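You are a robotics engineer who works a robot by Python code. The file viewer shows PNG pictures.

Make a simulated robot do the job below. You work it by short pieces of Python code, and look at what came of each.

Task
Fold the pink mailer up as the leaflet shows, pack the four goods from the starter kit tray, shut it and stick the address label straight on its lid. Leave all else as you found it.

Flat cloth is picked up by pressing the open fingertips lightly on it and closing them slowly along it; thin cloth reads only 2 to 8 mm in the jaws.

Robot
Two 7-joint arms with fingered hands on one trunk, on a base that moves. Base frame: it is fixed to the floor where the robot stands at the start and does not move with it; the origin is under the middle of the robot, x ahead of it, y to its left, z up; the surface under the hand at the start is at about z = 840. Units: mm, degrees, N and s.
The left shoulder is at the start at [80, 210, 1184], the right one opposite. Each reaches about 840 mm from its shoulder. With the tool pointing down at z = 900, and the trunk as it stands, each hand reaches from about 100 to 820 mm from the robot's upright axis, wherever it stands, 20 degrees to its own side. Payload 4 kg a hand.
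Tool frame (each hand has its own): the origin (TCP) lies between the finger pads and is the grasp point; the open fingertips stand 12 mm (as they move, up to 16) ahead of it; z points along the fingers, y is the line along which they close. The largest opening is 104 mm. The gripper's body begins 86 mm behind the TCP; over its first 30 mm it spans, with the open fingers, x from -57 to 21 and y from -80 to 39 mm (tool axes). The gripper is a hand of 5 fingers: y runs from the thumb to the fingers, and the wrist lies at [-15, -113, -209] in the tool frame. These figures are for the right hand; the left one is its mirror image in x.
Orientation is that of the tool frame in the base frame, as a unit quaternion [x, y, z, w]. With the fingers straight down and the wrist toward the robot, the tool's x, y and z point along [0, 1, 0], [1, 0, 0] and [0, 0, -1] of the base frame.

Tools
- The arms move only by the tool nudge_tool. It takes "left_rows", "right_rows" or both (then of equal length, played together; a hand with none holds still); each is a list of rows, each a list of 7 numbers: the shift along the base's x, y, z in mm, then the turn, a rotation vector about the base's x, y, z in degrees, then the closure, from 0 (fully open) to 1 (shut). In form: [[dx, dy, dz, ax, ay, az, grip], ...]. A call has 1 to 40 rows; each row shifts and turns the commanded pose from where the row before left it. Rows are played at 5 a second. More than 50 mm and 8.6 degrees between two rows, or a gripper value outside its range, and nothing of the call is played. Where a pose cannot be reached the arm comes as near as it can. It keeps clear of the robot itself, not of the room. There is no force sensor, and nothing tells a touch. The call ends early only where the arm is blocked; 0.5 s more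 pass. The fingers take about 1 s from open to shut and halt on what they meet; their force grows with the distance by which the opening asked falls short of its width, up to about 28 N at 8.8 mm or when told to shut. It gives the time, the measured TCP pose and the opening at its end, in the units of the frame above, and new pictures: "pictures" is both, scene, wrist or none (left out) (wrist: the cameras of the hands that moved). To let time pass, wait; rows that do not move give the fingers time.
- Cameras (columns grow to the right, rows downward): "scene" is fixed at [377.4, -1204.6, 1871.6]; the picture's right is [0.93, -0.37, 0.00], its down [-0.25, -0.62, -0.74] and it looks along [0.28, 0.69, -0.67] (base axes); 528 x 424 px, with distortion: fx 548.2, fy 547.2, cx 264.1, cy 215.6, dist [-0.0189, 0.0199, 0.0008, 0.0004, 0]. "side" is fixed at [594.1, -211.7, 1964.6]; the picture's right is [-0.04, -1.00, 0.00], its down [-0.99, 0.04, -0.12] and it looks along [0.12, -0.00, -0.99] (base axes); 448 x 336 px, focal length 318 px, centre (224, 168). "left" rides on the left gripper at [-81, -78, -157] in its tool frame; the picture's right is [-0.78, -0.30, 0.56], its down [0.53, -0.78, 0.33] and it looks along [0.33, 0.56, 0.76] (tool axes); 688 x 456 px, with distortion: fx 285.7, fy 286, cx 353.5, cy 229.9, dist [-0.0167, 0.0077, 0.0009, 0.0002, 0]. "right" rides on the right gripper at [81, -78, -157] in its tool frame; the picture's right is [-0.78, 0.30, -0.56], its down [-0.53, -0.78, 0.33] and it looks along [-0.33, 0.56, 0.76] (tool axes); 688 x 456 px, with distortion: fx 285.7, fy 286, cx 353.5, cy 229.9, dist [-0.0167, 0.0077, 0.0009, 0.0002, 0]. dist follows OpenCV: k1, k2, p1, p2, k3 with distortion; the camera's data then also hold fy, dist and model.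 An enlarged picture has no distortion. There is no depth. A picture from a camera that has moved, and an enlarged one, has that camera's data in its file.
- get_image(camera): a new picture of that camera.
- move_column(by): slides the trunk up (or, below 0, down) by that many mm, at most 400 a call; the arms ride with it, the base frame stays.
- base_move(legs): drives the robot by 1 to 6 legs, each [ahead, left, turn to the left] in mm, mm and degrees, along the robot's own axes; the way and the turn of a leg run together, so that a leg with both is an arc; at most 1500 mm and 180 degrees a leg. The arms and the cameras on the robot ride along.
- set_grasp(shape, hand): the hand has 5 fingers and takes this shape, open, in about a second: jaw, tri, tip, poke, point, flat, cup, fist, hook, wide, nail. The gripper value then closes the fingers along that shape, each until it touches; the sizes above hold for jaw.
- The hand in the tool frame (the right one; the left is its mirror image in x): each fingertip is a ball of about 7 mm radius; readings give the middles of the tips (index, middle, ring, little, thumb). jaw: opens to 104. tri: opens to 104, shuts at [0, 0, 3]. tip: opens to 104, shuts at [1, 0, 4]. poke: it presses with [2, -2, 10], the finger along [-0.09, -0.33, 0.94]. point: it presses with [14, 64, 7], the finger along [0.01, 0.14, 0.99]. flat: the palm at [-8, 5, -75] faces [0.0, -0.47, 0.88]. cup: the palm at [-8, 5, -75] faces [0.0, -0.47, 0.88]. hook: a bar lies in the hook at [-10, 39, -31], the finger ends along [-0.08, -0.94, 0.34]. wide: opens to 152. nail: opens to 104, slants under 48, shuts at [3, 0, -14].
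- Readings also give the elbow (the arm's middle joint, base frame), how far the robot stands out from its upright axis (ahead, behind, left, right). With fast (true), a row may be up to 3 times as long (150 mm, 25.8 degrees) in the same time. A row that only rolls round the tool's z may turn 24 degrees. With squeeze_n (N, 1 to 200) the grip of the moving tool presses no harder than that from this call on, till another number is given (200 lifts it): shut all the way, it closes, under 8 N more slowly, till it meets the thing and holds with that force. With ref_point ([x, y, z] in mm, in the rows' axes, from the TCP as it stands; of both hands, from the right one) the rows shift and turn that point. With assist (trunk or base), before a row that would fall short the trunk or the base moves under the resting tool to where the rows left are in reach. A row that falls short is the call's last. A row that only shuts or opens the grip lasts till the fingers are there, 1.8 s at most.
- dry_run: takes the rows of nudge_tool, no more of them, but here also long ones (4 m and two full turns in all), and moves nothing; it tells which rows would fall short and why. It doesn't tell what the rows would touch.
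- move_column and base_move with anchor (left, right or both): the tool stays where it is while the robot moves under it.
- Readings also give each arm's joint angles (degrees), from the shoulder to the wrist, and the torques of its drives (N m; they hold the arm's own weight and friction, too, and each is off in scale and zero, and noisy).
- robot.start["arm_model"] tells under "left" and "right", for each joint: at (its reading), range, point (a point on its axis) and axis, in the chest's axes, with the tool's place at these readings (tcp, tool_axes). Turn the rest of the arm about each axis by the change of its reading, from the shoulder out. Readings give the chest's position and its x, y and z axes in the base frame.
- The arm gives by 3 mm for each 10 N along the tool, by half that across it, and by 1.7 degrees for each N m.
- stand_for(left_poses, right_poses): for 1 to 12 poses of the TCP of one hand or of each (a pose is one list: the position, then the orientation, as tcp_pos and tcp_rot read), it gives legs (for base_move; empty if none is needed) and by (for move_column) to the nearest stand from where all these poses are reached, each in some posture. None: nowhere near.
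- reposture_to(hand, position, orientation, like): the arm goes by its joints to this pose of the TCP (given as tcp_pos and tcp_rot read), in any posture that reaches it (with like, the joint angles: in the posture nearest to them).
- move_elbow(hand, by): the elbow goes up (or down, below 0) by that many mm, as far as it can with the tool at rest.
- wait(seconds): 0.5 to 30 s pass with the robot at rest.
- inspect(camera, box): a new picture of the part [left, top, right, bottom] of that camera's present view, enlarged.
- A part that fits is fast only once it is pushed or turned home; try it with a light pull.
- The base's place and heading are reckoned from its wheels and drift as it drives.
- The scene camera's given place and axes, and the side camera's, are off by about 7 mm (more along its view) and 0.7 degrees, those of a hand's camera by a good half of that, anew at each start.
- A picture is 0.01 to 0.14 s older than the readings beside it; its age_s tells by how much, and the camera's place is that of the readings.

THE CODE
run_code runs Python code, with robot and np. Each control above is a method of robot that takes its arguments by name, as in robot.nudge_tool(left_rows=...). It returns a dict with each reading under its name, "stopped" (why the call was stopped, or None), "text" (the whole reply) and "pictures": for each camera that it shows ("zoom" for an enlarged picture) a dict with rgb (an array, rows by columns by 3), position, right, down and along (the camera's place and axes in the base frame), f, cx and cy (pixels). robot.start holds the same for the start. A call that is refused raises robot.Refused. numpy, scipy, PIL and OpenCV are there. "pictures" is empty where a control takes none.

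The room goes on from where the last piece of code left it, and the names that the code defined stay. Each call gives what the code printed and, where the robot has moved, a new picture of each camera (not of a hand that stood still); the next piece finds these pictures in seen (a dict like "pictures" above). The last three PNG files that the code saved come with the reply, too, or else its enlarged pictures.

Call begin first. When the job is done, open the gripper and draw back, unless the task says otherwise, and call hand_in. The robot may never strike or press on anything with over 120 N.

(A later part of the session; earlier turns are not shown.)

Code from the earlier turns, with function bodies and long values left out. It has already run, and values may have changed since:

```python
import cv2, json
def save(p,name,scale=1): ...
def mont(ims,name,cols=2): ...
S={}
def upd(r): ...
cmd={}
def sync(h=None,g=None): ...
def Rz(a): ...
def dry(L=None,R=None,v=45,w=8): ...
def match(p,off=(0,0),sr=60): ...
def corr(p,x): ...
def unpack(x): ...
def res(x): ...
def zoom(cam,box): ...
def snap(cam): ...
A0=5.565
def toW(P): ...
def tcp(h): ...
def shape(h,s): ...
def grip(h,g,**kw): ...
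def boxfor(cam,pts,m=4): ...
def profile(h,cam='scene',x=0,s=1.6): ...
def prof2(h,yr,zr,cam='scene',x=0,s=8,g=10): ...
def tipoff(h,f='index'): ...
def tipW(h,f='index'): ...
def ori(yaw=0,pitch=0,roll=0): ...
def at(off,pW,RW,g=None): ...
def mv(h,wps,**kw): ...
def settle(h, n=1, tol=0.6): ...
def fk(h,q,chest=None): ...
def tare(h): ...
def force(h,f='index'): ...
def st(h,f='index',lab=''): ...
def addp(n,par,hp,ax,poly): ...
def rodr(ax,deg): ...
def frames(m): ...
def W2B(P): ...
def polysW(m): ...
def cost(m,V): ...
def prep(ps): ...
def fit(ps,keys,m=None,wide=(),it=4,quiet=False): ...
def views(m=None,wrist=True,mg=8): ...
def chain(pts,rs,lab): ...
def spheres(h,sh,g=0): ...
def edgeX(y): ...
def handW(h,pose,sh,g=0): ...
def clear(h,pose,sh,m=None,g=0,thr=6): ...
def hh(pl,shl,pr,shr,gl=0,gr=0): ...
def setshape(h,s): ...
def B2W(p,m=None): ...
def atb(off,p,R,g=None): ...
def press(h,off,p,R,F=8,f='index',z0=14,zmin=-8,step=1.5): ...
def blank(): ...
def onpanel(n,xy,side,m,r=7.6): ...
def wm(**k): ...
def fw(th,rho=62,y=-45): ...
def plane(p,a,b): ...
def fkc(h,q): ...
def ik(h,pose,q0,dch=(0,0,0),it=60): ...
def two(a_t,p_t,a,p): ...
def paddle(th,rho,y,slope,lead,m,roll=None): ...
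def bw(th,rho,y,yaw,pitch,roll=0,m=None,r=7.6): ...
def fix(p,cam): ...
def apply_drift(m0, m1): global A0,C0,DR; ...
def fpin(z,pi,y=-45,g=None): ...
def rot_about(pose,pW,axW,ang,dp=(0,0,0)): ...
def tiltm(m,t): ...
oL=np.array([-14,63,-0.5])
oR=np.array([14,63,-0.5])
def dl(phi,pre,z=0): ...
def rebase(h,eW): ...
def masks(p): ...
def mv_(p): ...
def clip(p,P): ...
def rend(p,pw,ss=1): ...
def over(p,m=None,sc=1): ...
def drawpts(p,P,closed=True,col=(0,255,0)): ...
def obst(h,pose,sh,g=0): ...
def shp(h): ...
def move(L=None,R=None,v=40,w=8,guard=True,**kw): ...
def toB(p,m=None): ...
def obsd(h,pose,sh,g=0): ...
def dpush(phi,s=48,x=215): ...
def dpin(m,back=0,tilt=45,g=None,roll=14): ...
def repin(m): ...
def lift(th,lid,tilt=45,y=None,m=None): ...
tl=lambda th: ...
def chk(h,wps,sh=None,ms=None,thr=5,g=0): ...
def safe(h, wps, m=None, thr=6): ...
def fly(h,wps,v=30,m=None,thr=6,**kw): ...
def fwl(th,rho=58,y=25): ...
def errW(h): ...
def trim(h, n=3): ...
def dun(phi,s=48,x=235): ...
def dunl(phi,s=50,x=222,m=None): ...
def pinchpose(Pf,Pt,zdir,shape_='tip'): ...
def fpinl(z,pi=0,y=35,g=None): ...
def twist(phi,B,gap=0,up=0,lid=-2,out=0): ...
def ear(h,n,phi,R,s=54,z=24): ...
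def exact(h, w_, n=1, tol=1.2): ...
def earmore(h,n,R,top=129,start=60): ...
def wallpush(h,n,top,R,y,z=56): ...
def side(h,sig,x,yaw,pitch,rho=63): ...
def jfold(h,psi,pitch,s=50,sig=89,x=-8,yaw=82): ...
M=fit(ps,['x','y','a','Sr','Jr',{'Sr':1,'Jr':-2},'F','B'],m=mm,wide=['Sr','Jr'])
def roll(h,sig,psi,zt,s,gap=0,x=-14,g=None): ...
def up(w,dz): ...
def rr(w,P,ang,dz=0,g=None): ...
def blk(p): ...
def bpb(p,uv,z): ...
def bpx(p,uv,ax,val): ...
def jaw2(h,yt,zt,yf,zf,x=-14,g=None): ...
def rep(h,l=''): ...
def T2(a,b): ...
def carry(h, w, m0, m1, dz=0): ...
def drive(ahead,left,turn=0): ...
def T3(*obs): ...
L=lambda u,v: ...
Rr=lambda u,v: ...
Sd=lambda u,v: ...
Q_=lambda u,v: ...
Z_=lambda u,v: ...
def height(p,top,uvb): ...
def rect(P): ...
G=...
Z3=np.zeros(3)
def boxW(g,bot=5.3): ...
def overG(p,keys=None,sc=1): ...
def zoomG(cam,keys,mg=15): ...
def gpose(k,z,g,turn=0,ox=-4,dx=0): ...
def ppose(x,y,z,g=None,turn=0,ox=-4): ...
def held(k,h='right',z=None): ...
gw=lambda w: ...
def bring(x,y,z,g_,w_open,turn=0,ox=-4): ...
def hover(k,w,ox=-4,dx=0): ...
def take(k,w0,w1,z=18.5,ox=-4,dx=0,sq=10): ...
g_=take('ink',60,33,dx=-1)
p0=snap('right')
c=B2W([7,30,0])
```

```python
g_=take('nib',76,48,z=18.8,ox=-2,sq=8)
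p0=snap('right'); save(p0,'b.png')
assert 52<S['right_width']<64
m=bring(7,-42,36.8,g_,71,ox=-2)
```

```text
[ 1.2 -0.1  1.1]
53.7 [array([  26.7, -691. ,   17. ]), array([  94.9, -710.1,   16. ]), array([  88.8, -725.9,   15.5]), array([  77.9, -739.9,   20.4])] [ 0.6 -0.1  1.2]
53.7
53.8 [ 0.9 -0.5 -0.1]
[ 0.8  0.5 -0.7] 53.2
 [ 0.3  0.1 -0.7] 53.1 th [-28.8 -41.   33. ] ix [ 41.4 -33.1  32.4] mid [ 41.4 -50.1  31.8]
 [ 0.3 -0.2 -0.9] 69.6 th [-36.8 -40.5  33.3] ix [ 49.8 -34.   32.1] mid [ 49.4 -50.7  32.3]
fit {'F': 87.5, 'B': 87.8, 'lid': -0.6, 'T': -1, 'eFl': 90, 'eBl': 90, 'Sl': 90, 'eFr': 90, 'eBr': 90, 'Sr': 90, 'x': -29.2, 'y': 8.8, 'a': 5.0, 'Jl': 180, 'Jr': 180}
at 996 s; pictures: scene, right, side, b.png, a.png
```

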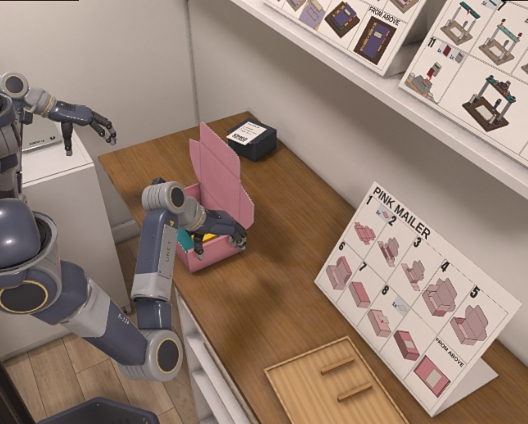

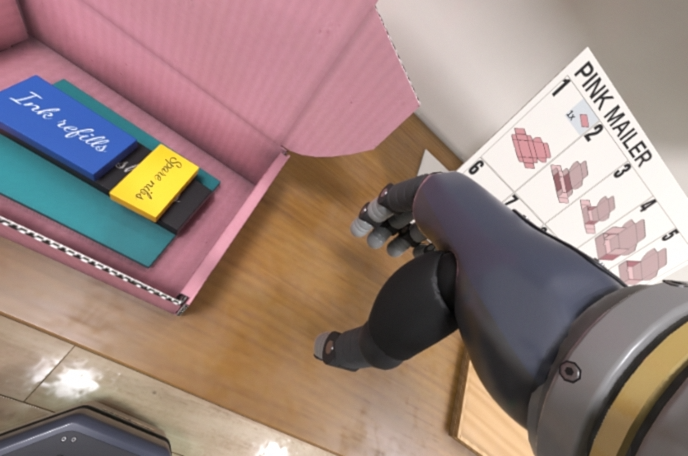

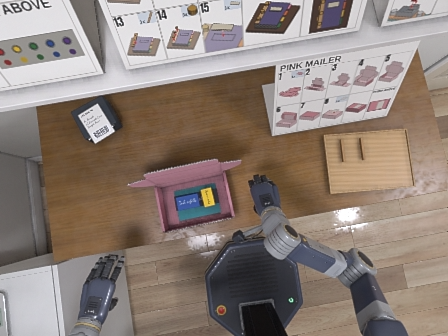

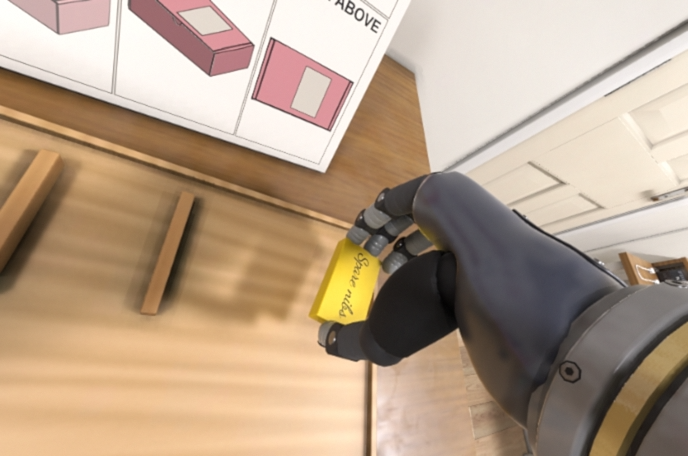

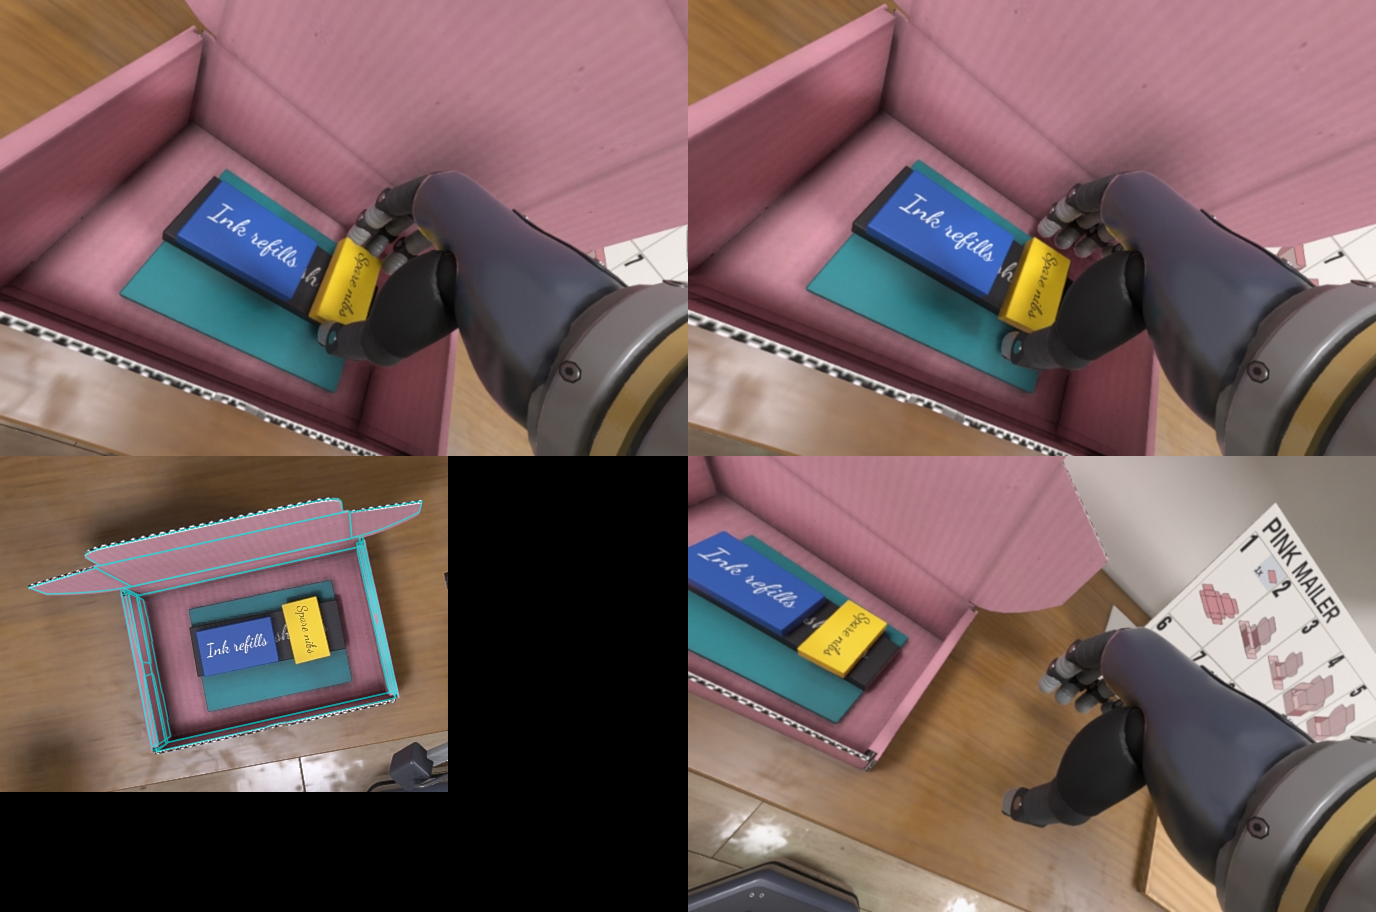

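```python
c=B2W([7,-42,0]); G['nib'].update(x=c[0],y=c[1],top=38,bot=24.5,a=M['a'])
fly('right',[at(Z3,[-30,-480,140],ori(0),0),at(Z3,[40,-700,120],ori(-25,8),0)],quiet=True)
p=snap('right'); save(p,'a.png')
```

```text
right err [ 0.1  2.2 -3. ] [ 0.  -0.2  0.1] w 96.5 J [ 57  37 -30  78  19 -65  -1] elz 1032
at 1003 s; pictures: scene, right, side, a.png
```

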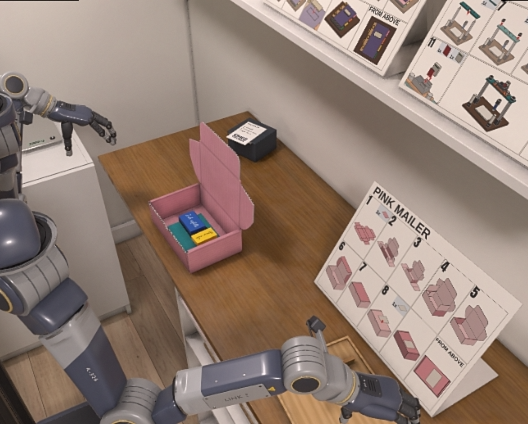

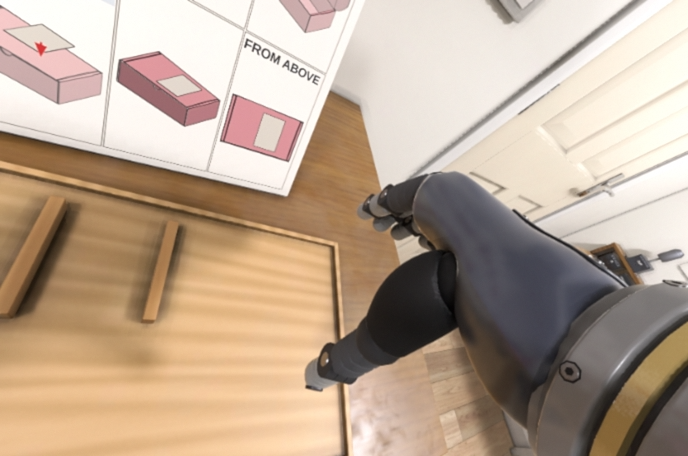

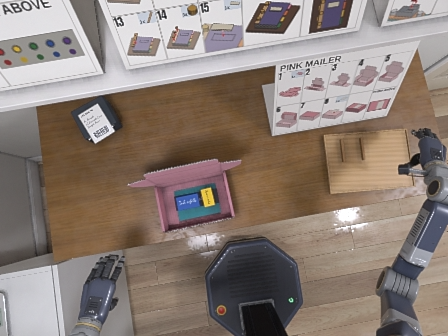

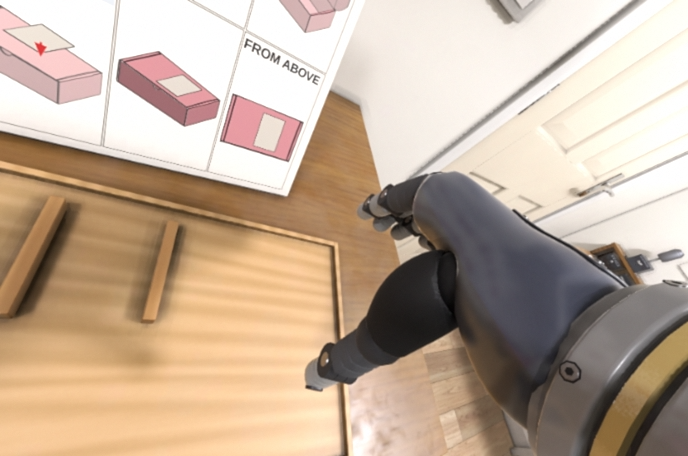

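```python
zA=zoom('right',[200,85,325,168]); zB=zoom('right',[105,45,230,128]); zC=zoom('right',[0,10,130,110])
mont([zA['rgb'],zB['rgb'],zC['rgb']],'a.png')
```

```text
at 1006 s; pictures: a.png
```

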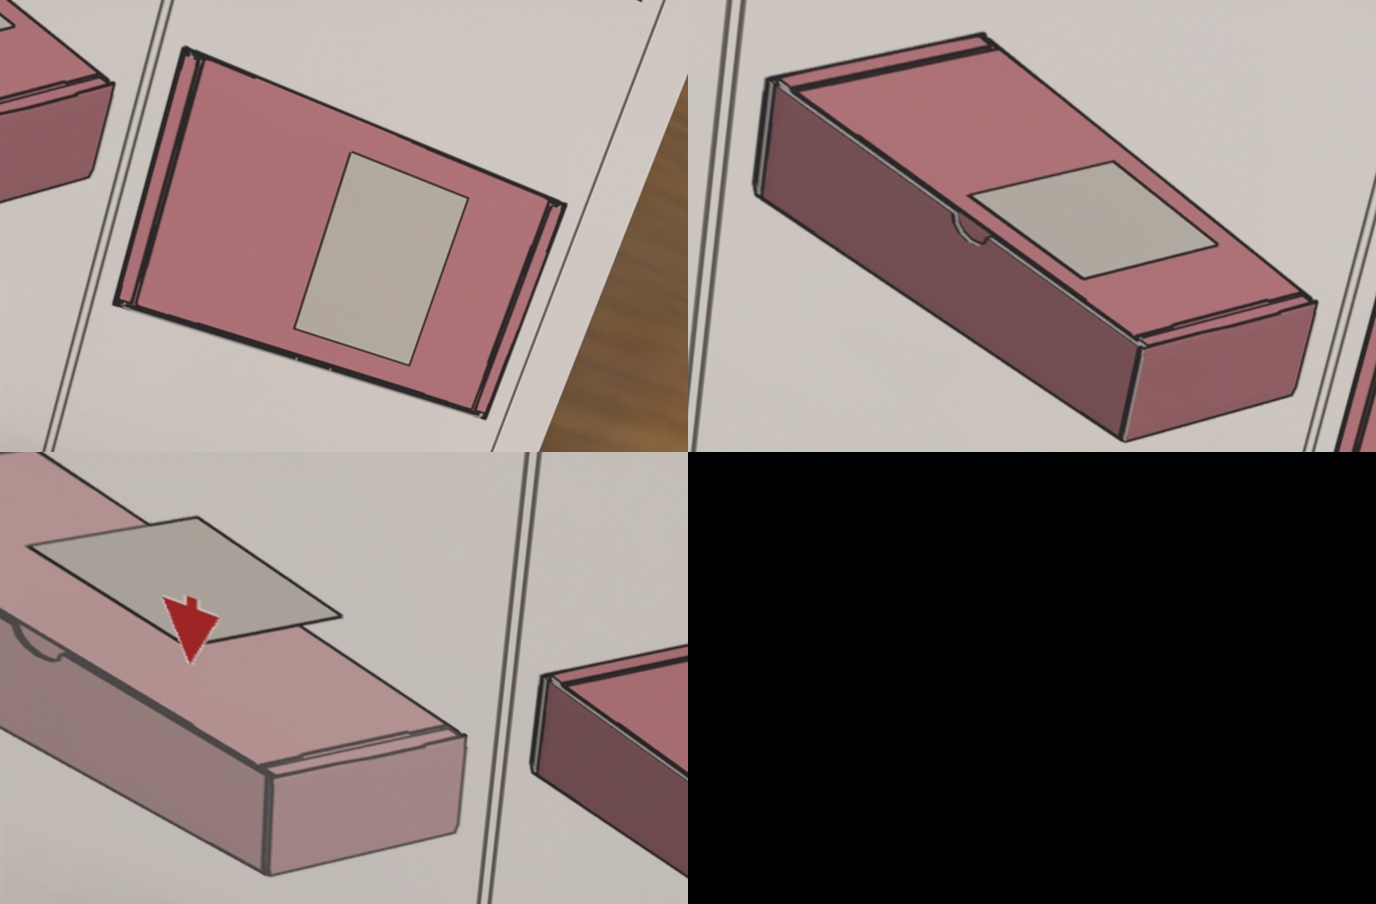

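```python
Hm=cv2.getPerspectiveTransform(np.float32([(185,47),(567,204),(486,418),(114,303)]),np.float32([(77,119),(77,-119),(-77,-119),(-77,119)]))
Lq=cv2.perspectiveTransform(np.float32([[(351,152),(469,198),(410,365),(294,328),(297,358),(331,369)]]),Hm)[0]
print(np.round(Lq,1),Lq[:4].mean(0))
fly('right',[at(Z3,[-30,-520,150],ori(0),0),at(Z3,[-120,-430,190],ori(25,10),0)],quiet=True)
drive(15,190)
ps=views(); m=fit(ps[2:],['x','y','a']); m2=fit(ps[:2],['x','y','a'])
mont([over(p,M) for p in ps],'a.png')
```

```text
[[ 56.9  17.9]
 [ 57.3 -58. ]
 [-57.8 -58.1]
 [-57.9  18. ]
 [-76.   10.7]
 [-76.3 -11.3]] [ -0.3778181 -20.054115 ]
drive [146.3, -171.1, 5.7] None chest [-494.   17.  440.]
fit {'F': 88.2, 'B': 87.8, 'lid': -0.6, 'T': -1, 'eFl': 90, 'eBl': 90, 'Sl': 90, 'eFr': 90, 'eBr': 90, 'Sr': 90, 'x': -26.2, 'y': 13.0, 'a': 4.4, 'Jl': 180, 'Jr': 180}
fit {'F': 88.2, 'B': 87.8, 'lid': -0.6, 'T': -1, 'eFl': 90, 'eBl': 90, 'Sl': 90, 'eFr': 90, 'eBr': 90, 'Sr': 90, 'x': -30.0, 'y': 8.8, 'a': 4.9, 'Jl': 180, 'Jr': 180}
at 1014 s; pictures: scene, right, left, side, a.png
```

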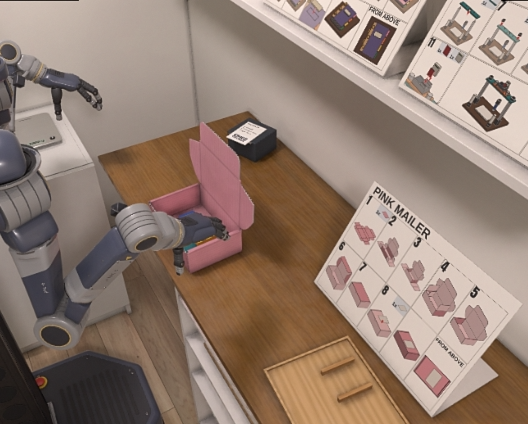

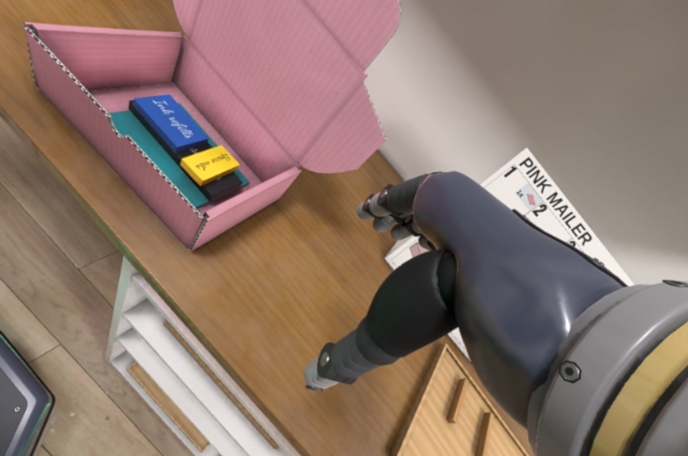

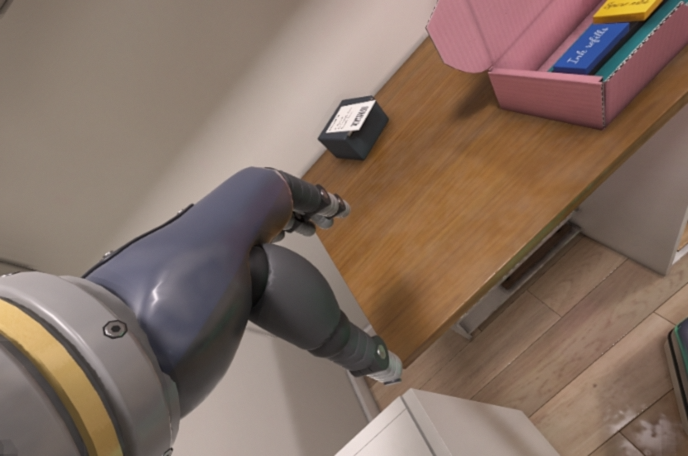

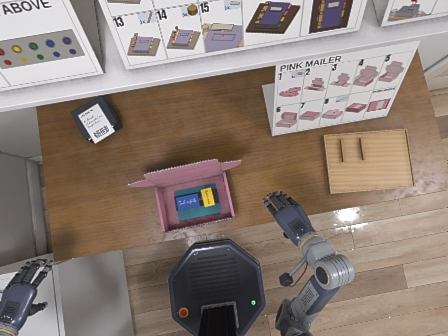

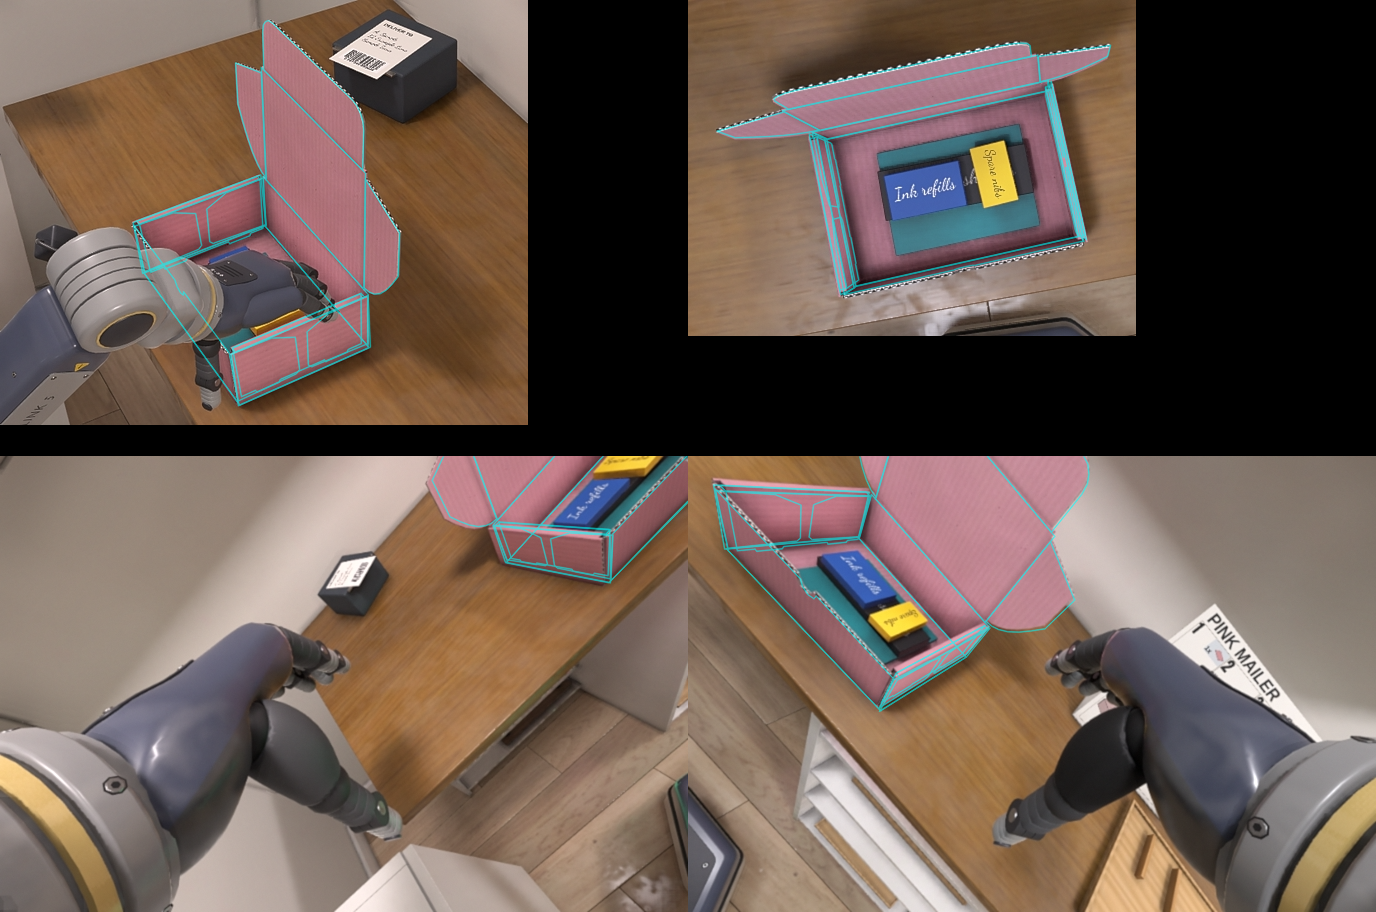

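```python
apply_drift(m2,{**m2,'x':m2['x']+3,'y':m2['y']+4.2,'a':m2['a']-0.2}); M.update(x=m2['x'],y=m2['y'],a=m2['a'],F=87.7)
LABT=np.array([0,-20.])
def holdL(g,out=0,zf=250,yf=113,tilt=12):
    P=onpanel('lid',(zf,yf+out),1,M,0); Rl=frames(M)['lid'][0]
    R=two((0,1,0),(0,0,1),-Rl[:,2],-Rl[:,1]*np.cos(np.radians(tilt))-Rl[:,0]*np.sin(np.radians(tilt)))
    return at(np.array([0,-0.5,3.]),P,R,g)
HL=[at(Z3,[-60,300,210],ori(-50,30),0.5),holdL(0.55,95),holdL(0.55,0)]
chk('left',HL); print(dry(HL,None,30,8)[:200])
def tuck(tau,s=52,y=-40,R=None,gap=0,m=None):
    m=m or wm(T=tau); return at(oR,onpanel('T',(295.5+s,y),-1,m,7.6+gap),Rz(M['a'])*(R or ori(78,8)))
def dust(h,phi,R,r=46,hh_=100,gap=0,**kw):
    n='Dl' if h=='left' else 'Dr'; sg=1 if h=='left' else -1
    return at(oL if h=='left' else oR,onpanel(n,(148.5+hh_,sg*(107.5+r)),-1,wm(**{n:phi},**kw),7.6+gap),Rz(M['a'])*R)
TA=[0,15,30,45,60,75,90,100]
wt=[up(tuck(0,gap=12),45),tuck(0,gap=12)]+[tuck(t) for t in TA]
for w_,t in zip(wt,[0,0]+TA): print(t,clear('right',w_,'point',wm(T=t)),obst('right',w_,'point'),hh(HL[-1],'jaw',w_,'point',0.95,0))
wd=[dust('right',0,ori(92,50),gap=12)]+[dust('right',t,ori(92-t*0.12,50)) for t in TA]
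for w_,t in zip(wd,[0]+TA): print(t,clear('right',w_,'point',wm(T=64,Dr=t)),obst('right',w_,'point'))
print(dry(None,wt,30,8)[:200]); print(dry(None,wd,30,8)[:200])
```

```text
drift [2.6 4.5 0. ] -0.2
0  |  
1  |  
2  |  
every row is in reach
left fingertips at the last pose, as now bent (base frame): [[729.0, 6.0, 1020.0], [730.0, 9.0, 1002.0], [729.0, 16.0, 988.0], [722.0, 37.0, 977.0], [615.0, -13.0, 1020.0]]
0   hands 190 i2-i2
0 T/t2:2  hands 163 i2-i2
0 T/i2:-1 T/t2:0 T/i1:3  hands 163 i2-i2
15 T/i2:0 T/t2:1  hands 163 i2-i2
30 T/i2:0 T/t2:5  hands 163 i2-i2
45 T/i2:1  hands 162 i2-i2
60 T/i2:1  hands 160 i2-i2
75 T/i2:1  hands 157 t2-i2
90 T/i2:1  hands 153 t2-i2
100 T/i2:1  hands 151 t2-i2
0  
0 Dr/i2:-0 Dr/i1:3 
15 Dr/i2:-0 
30 Dr/i2:-0 
45 Dr/i2:-0 
60 Dr/i2:-0 
75 Dr/i2:-0 
90 Dr/i2:-0 
100 Dr/i2:-0 
every row is in reach
right fingertips at the last pose, as now bent (base frame): [[658.0, -167.0, 1058.0], [675.0, -167.0, 1057.0], [691.0, -168.0, 1061.0], [706.0, -176.0, 1077.0], [660.0, -285.0, 
right hand would fall short: row 10, 11 (row 10: joint 4 at its end (1 is at the shoulder); short by 8.0 mm and 3.0 degrees; another posture of the arm reaches the last pose; with assist the robot loo
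at 1016 s; pictures: scene, side
```

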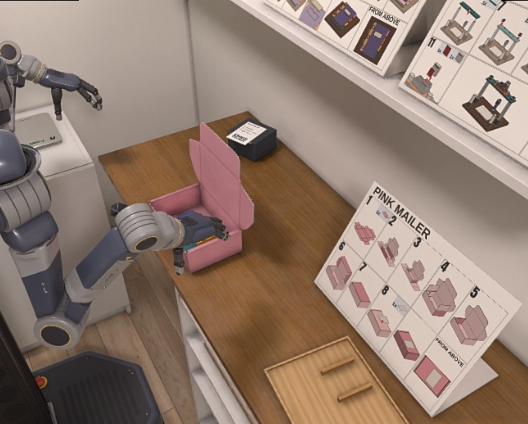

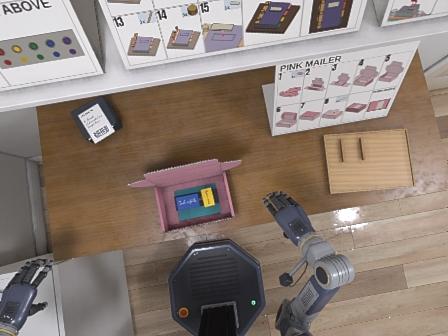

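```python
Rt=lambda t: ori(90-0.15*t,2)
wt=[up(tuck(0,55,R=Rt(0),gap=12),45),tuck(0,55,R=Rt(0),gap=12)]+[tuck(t,55,R=Rt(t)) for t in TA]
for w_,t in zip(wt[:5],[0,0]+TA): print(t,clear('right',w_,'point',wm(T=t)),obst('right',w_,'point'))
Rd=lambda t: ori(88-t*0.1,34+0.1*t)
wd=[dust('right',0,Rd(0),gap=12)]+[dust('right',t,Rd(t)) for t in TA]
for w_,t in zip(wd,[0]+TA): print(t,clear('right',w_,'point',wm(T=64,Dr=t)),obst('right',w_,'point'))
print(dry(None,wt,30,8)[:200]); print(dry(None,wd,30,8)[:200])
setshape('right','point')
fly('left',[at(Z3,[-120,380,230],ori(-30,15),0.3)]+HL[:2],quiet=True); print(trim('left'))
ps=views(); m=fit(ps,['x','y','a','B','lid','Dl']); m=fit(ps[2:],['x','y','a','B'])
mont([over(p,M) for p in ps],'a.png')
```

```text
0  
0  
0 T/i2:-0 T/t2:6 
15 T/i2:0 
30 T/i2:0 
0  
0 Dr/i2:-0 Dr/i1:0 
15 Dr/i2:-0 Dr/i1:5 
30 Dr/i2:-0 
45 Dr/i2:-0 
60 Dr/i2:-0 
75 Dr/i2:-0 
90 Dr/i2:-0 
100 Dr/i2:-0 
every row is in reach
right fingertips at the last pose, as now bent (base frame): [[655.0, -168.0, 1059.0], [672.0, -169.0, 1058.0], [688.0, -170.0, 1062.0], [702.0, -177.0, 1078.0], [651.0, -287.0, 
right hand would fall short: row 9 (row 9: joint 4 at its end (1 is at the shoulder); short by 6.0 mm and 2.0 degrees; another posture of the arm reaches the last pose; with assist the robot looks for
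[ 0.3 -1.  -0. ]
fit {'F': 87.7, 'B': 87.8, 'lid': -0.9, 'T': -1, 'eFl': 90, 'eBl': 90, 'Dl': 1.0, 'Sl': 90, 'eFr': 90, 'eBr': 90, 'Sr': 90, 'x': -29.8, 'y': 9.5, 'a': 4.7, 'Jl': 180, 'Jr': 180}
fit {'F': 87.7, 'B': 87.8, 'lid': -0.6, 'T': -1, 'eFl': 90, 'eBl': 90, 'Sl': 90, 'eFr': 90, 'eBr': 90, 'Sr': 90, 'x': -29.0, 'y': 9.2, 'a': 4.7, 'Jl': 180, 'Jr': 180}
at 1027 s; pictures: scene, left, side, a.png
```

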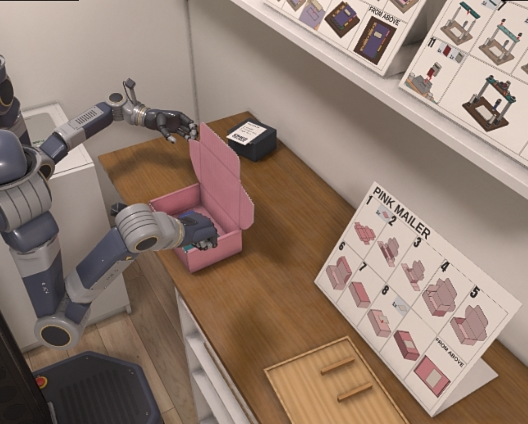

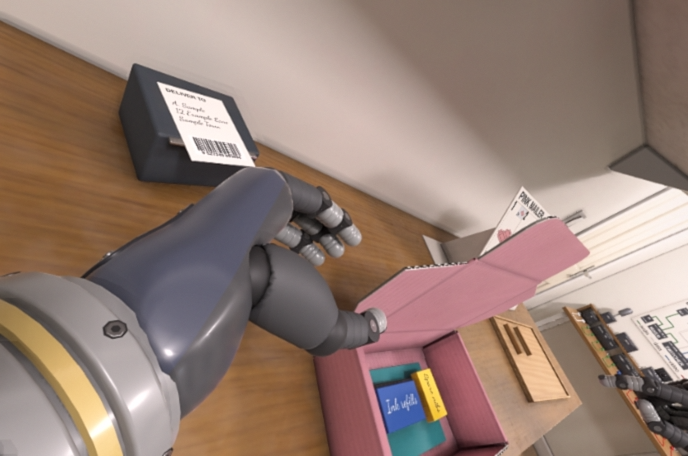

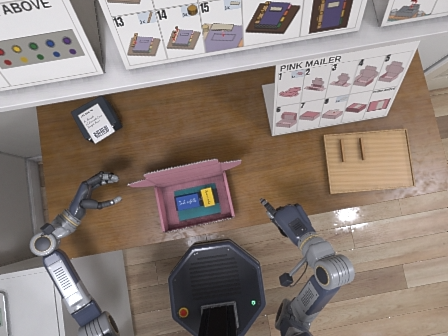

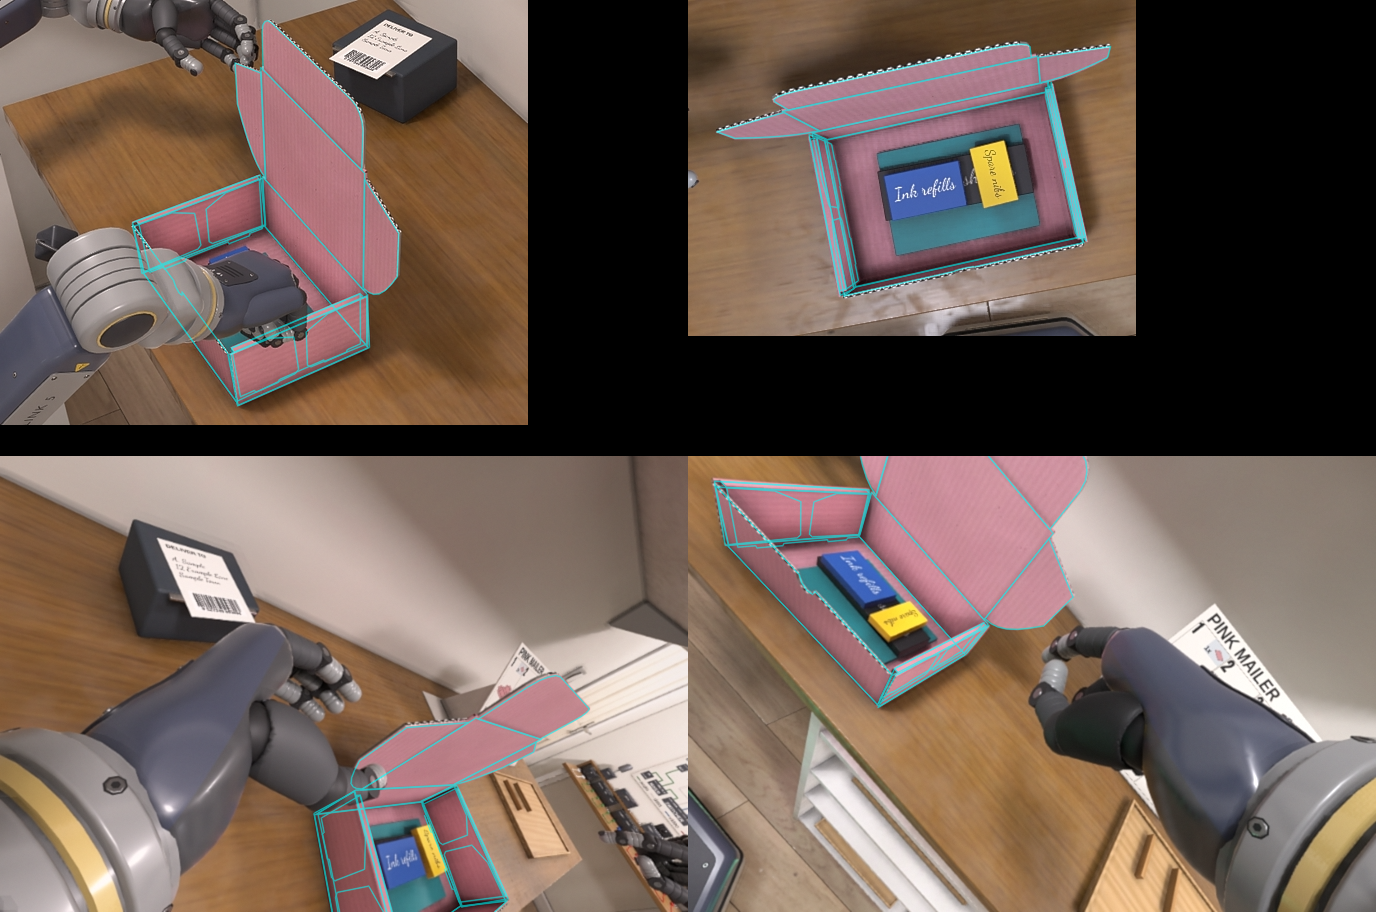

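```python
M.update(x=-29.5,y=9.4,a=4.7,lid=-0.8)
upd(robot.move_column(by=-50)); sync(); print(np.round(toW(np.array(S['chest position'])),0))
HL=[holdL(0.55,95),holdL(0.55,0)]
fly('left',HL[:1],quiet=True); print(trim('left'))
fly('left',HL[1:],v=15,quiet=True); exact('left',HL[1]); rep('left')
grip('left',1.0,squeeze_n=10); upd(robot.wait(seconds=0.6)); rep('left')
wt=[up(tuck(0,55,R=Rt(0),gap=12),45),tuck(0,55,R=Rt(0),gap=12)]+[tuck(t,55,R=Rt(t)) for t in TA]
wd=[dust('right',0,Rd(0),gap=12)]+[dust('right',t,Rd(t)) for t in TA]
via=[atb(oR,[-20,-220,250],ori(55,5)),atb(oR,[60,-170,330],ori(85,2))]
print(dry(None,via+wt,30,8)[:200]); print(dry(None,[atb(oR,[0,-230,200],ori(70,25))]+wd,30,8)[:200])
ps=views(); m=fit(ps,['x','y','a','B','lid','Dl'])
mont([over(p,M) for p in ps],'a.png')
```

```text
[-495.   11.  389.]
[-1.7 -0.5  0. ]
left err [ 2.9 -1.6 -0.3] [-0.1 -0.2  0.1] w 46.9 J [ 50  22 -42  90  82 -60  21] elz 948
 [-1.8  0.8  0.6] 46.9 th [ 51.2 113.6 177. ] ix [114.  112.5 178.5] mid [111.4 115.2 162.6]
 [-1.2  0.9  0.6] 0.0 th [ 72.9 114.2 175.2] ix [ 86.4 111.  181.2] mid [ 87.  116.2 163.2]
every row is in reach
right fingertips at the last pose, as now bent (base frame): [[649.0, -160.0, 1062.0], [664.0, -234.0, 1116.0], [680.0, -237.0, 1121.0], [692.0, -239.0, 1126.0], [642.0, -192.0, 
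every row is in reach
right fingertips at the last pose, as now bent (base frame): [[667.0, -225.0, 1016.0], [686.0, -315.0, 1008.0], [702.0, -321.0, 1010.0], [714.0, -325.0, 1013.0], [662.0, -266.0, 
fit {'F': 87.7, 'B': 87.8, 'lid': -0.3, 'T': -1, 'eFl': 90, 'eBl': 90, 'Dl': 4.8, 'Sl': 90, 'eFr': 90, 'eBr': 90, 'Sr': 90, 'x': -31.0, 'y': 8.4, 'a': 5.1, 'Jl': 180, 'Jr': 180}
at 1035 s; pictures: scene, right, left, side, a.png
```

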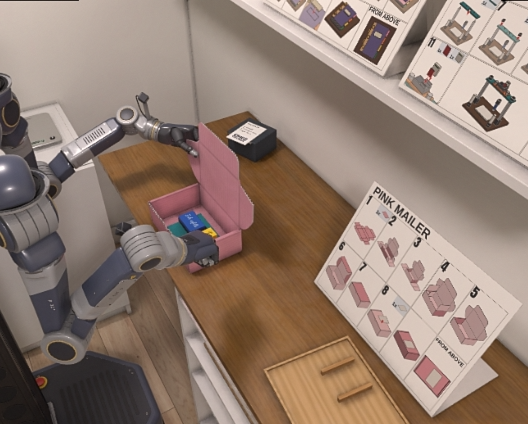

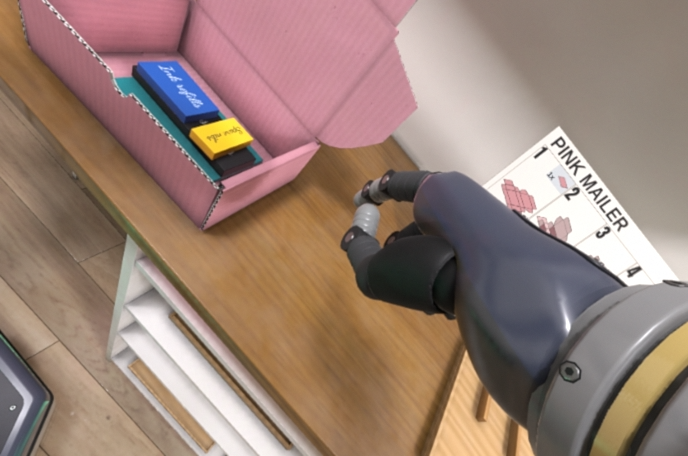

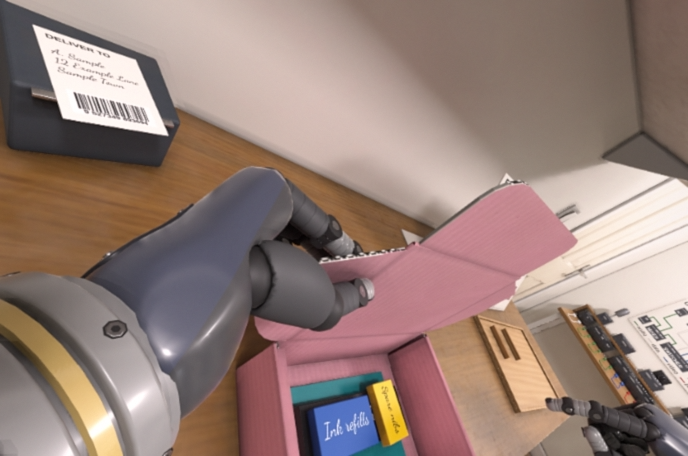

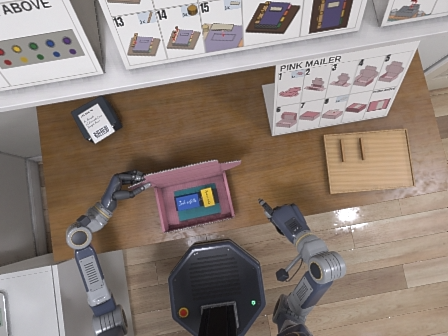

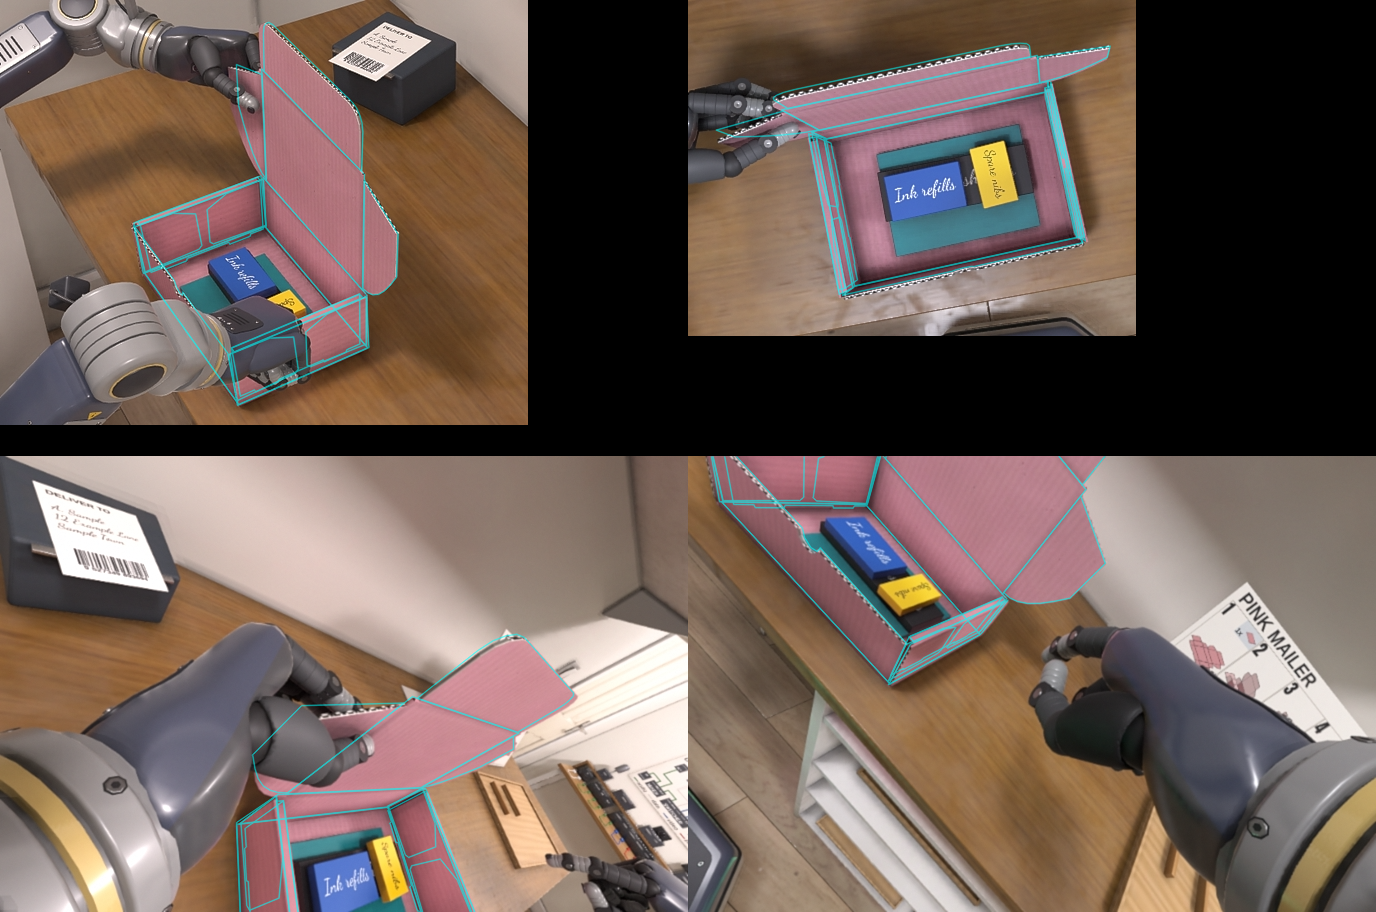

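```python
M.update(lid=0.3,Dl=6)
wt=[up(tuck(0,55,R=Rt(0),gap=12),45),tuck(0,55,R=Rt(0),gap=12)]+[tuck(t,55,R=Rt(t)) for t in TA]
fly('right',via+wt[:1],quiet=True); print(trim('right'))
fly('right',wt[1:2],v=15,thr=3,quiet=True)
mv('right',wt[2:7],v=10,w=4,quiet=True); print(np.round(errW('right'),1))
ps=views(); m=fit(ps,['x','y','a','B','lid','T'],m=wm(T=60))
mont([over(p,m) for p in ps],'a.png')
```

```text
right err [-1.8  1.8 -3.6] [-0.2  0.  -0.4] w 96.0 J [  16   92  -51   40   98 -102  -64] elz 1228
[-0.9  1.  -3.2]
right err [ 0.4 -0.2  4.5] [ 0.2 -0.   0.3] w 96.0 J [ 31  76 -52  75  94 -94 -45] elz 1142
[ 0.4 -0.2  4.5]
fit {'F': 87.7, 'B': 88.0, 'lid': 2.5, 'T': 7.5, 'eFl': 90, 'eBl': 90, 'Dl': 6, 'Sl': 90, 'eFr': 90, 'eBr': 90, 'Sr': 90, 'x': -55.2, 'y': 30.9, 'a': -9.7, 'Jl': 180, 'Jr': 180}
at 1044 s; pictures: scene, right, side, a.png
```

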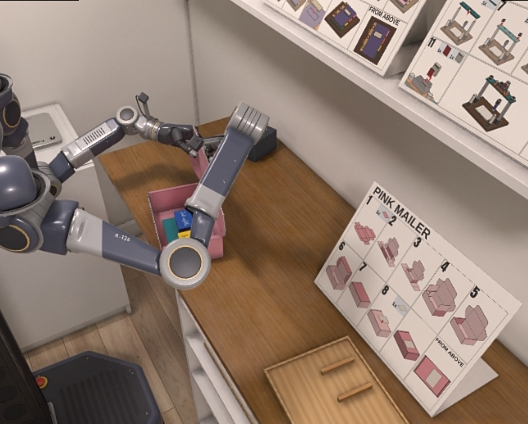

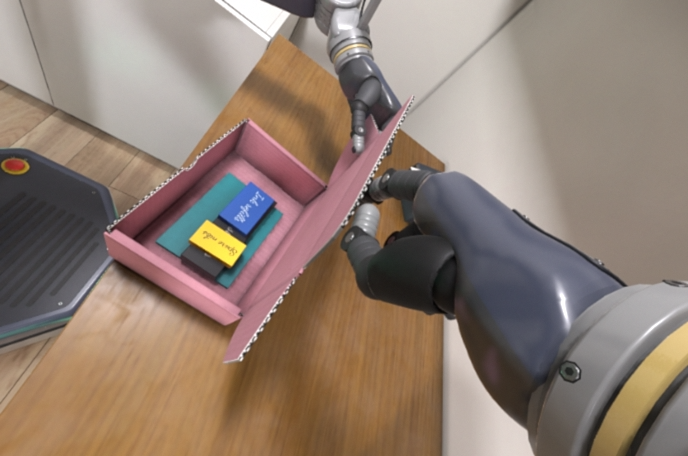

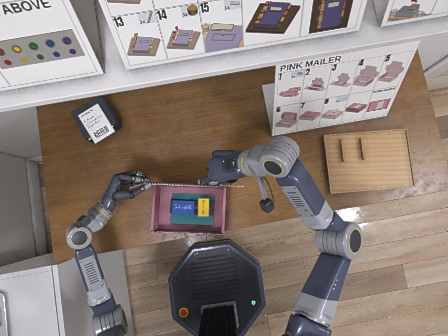

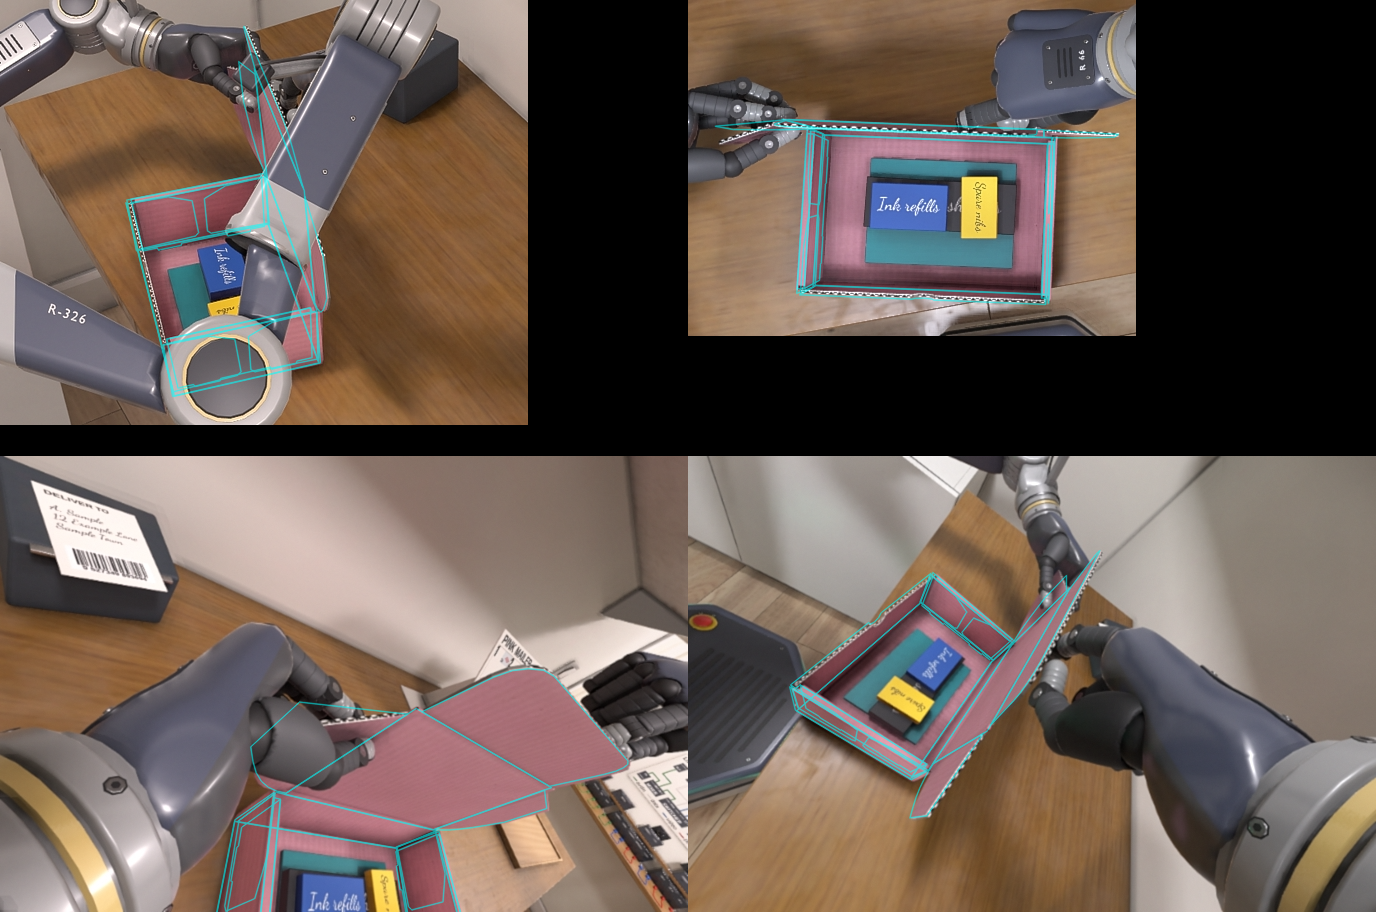

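```python
M0=dict(M); M.update(m); M['Dl']=20
print(blk(tipW('right','index')))
w_=cmd['right']; Rb=Rz(A0+M['a'])
mv('right',[(w_[0]+Rb.apply([18,0,3]),w_[1],0)],v=10,quiet=True)
mv('right',[(cmd['right'][0]+Rb.apply([5,-10,65]),w_[1],0)],v=20,quiet=True)
ps=views(); m=fit(ps,['x','y','a','B','lid','T','Dl'],m=wm(T=0)); M.update(m)
piv=B2W([80,108,0])
def swung(da,m=None):
    m=dict(m or M); c=piv+Rz(da).apply(np.array([m['x'],m['y'],0])-piv); m.update(x=c[0],y=c[1],a=m['a']+da); return m
def fpush(m,gap=0,y=-92,z=16): return at(oR,onpanel('F',(-75.5-z,y),-1,m,7.6+gap),Rz(m['a'])*ori(25,28))
wp=[up(fpush(M,25),40),fpush(M,12),fpush(M)]+[fpush(swung(d)) for d in (3,6,9,12)]
chk('right',wp,ms=[M]*3+[swung(d) for d in (3,6,9,12)])
via2=[atb(oR,[40,-200,320],ori(70,2)),atb(oR,[-110,-170,200],ori(35,15))]
print(dry(None,via2+wp,30,8)[:200]); print(swung(12))
```

```text
[ 78.5 -45.8 260.6]
right err [ 0.7 -0.   3.6] [0.2 0.1 0.5] w 96.0 J [ 29  77 -52  70  94 -95 -48] elz 1150
right err [0.3 0.7 4.3] [ 0.2 -0.   0.5] w 96.0 J [  28   86  -48   64   98 -100  -46] elz 1198
fit {'F': 87.7, 'B': 86.5, 'lid': 2.5, 'T': -2.8, 'eFl': 90, 'eBl': 90, 'Dl': 16.5, 'Sl': 90, 'eFr': 90, 'eBr': 90, 'Sr': 90, 'x': -54.8, 'y': 29.1, 'a': -8.1, 'Jl': 180, 'Jr': 180}
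0  |  
1  |  
2 F/i2:-1 |  
3 F/i2:-1 |  
4 F/i2:-1 |  
5 F/i2:-1 |  
6 F/i2:-1 |  
right hand would fall short: row 12, 13, 14, 15, 16, 17, 18, 19, 20, 21 (row 12: the arm would meet the robot's body; short by 7.0 mm and 1.0 degrees; another posture of the arm reaches the last pose;
{'F': 87.7, 'B': 86.55, 'lid': 2.55, 'T': -2.75, 'eFl': 90, 'eBl': 90, 'Dl': 16.5, 'Sl': 90, 'eFr': 90, 'eBr': 90, 'Dr': 0, 'Sr': 90, 'x': np.float64(-32.78456648709633), 'y': np.float64(11.628492893609916), 'a': 3.9499999999999975, 'z': 0.0, 'rx': 0.0, 'ry': 0.0, 'Jl': 180, 'Jr': 180}
at 1046 s; pictures: scene, right, side, 1704_zoom.png, 1705_zoom.png
```

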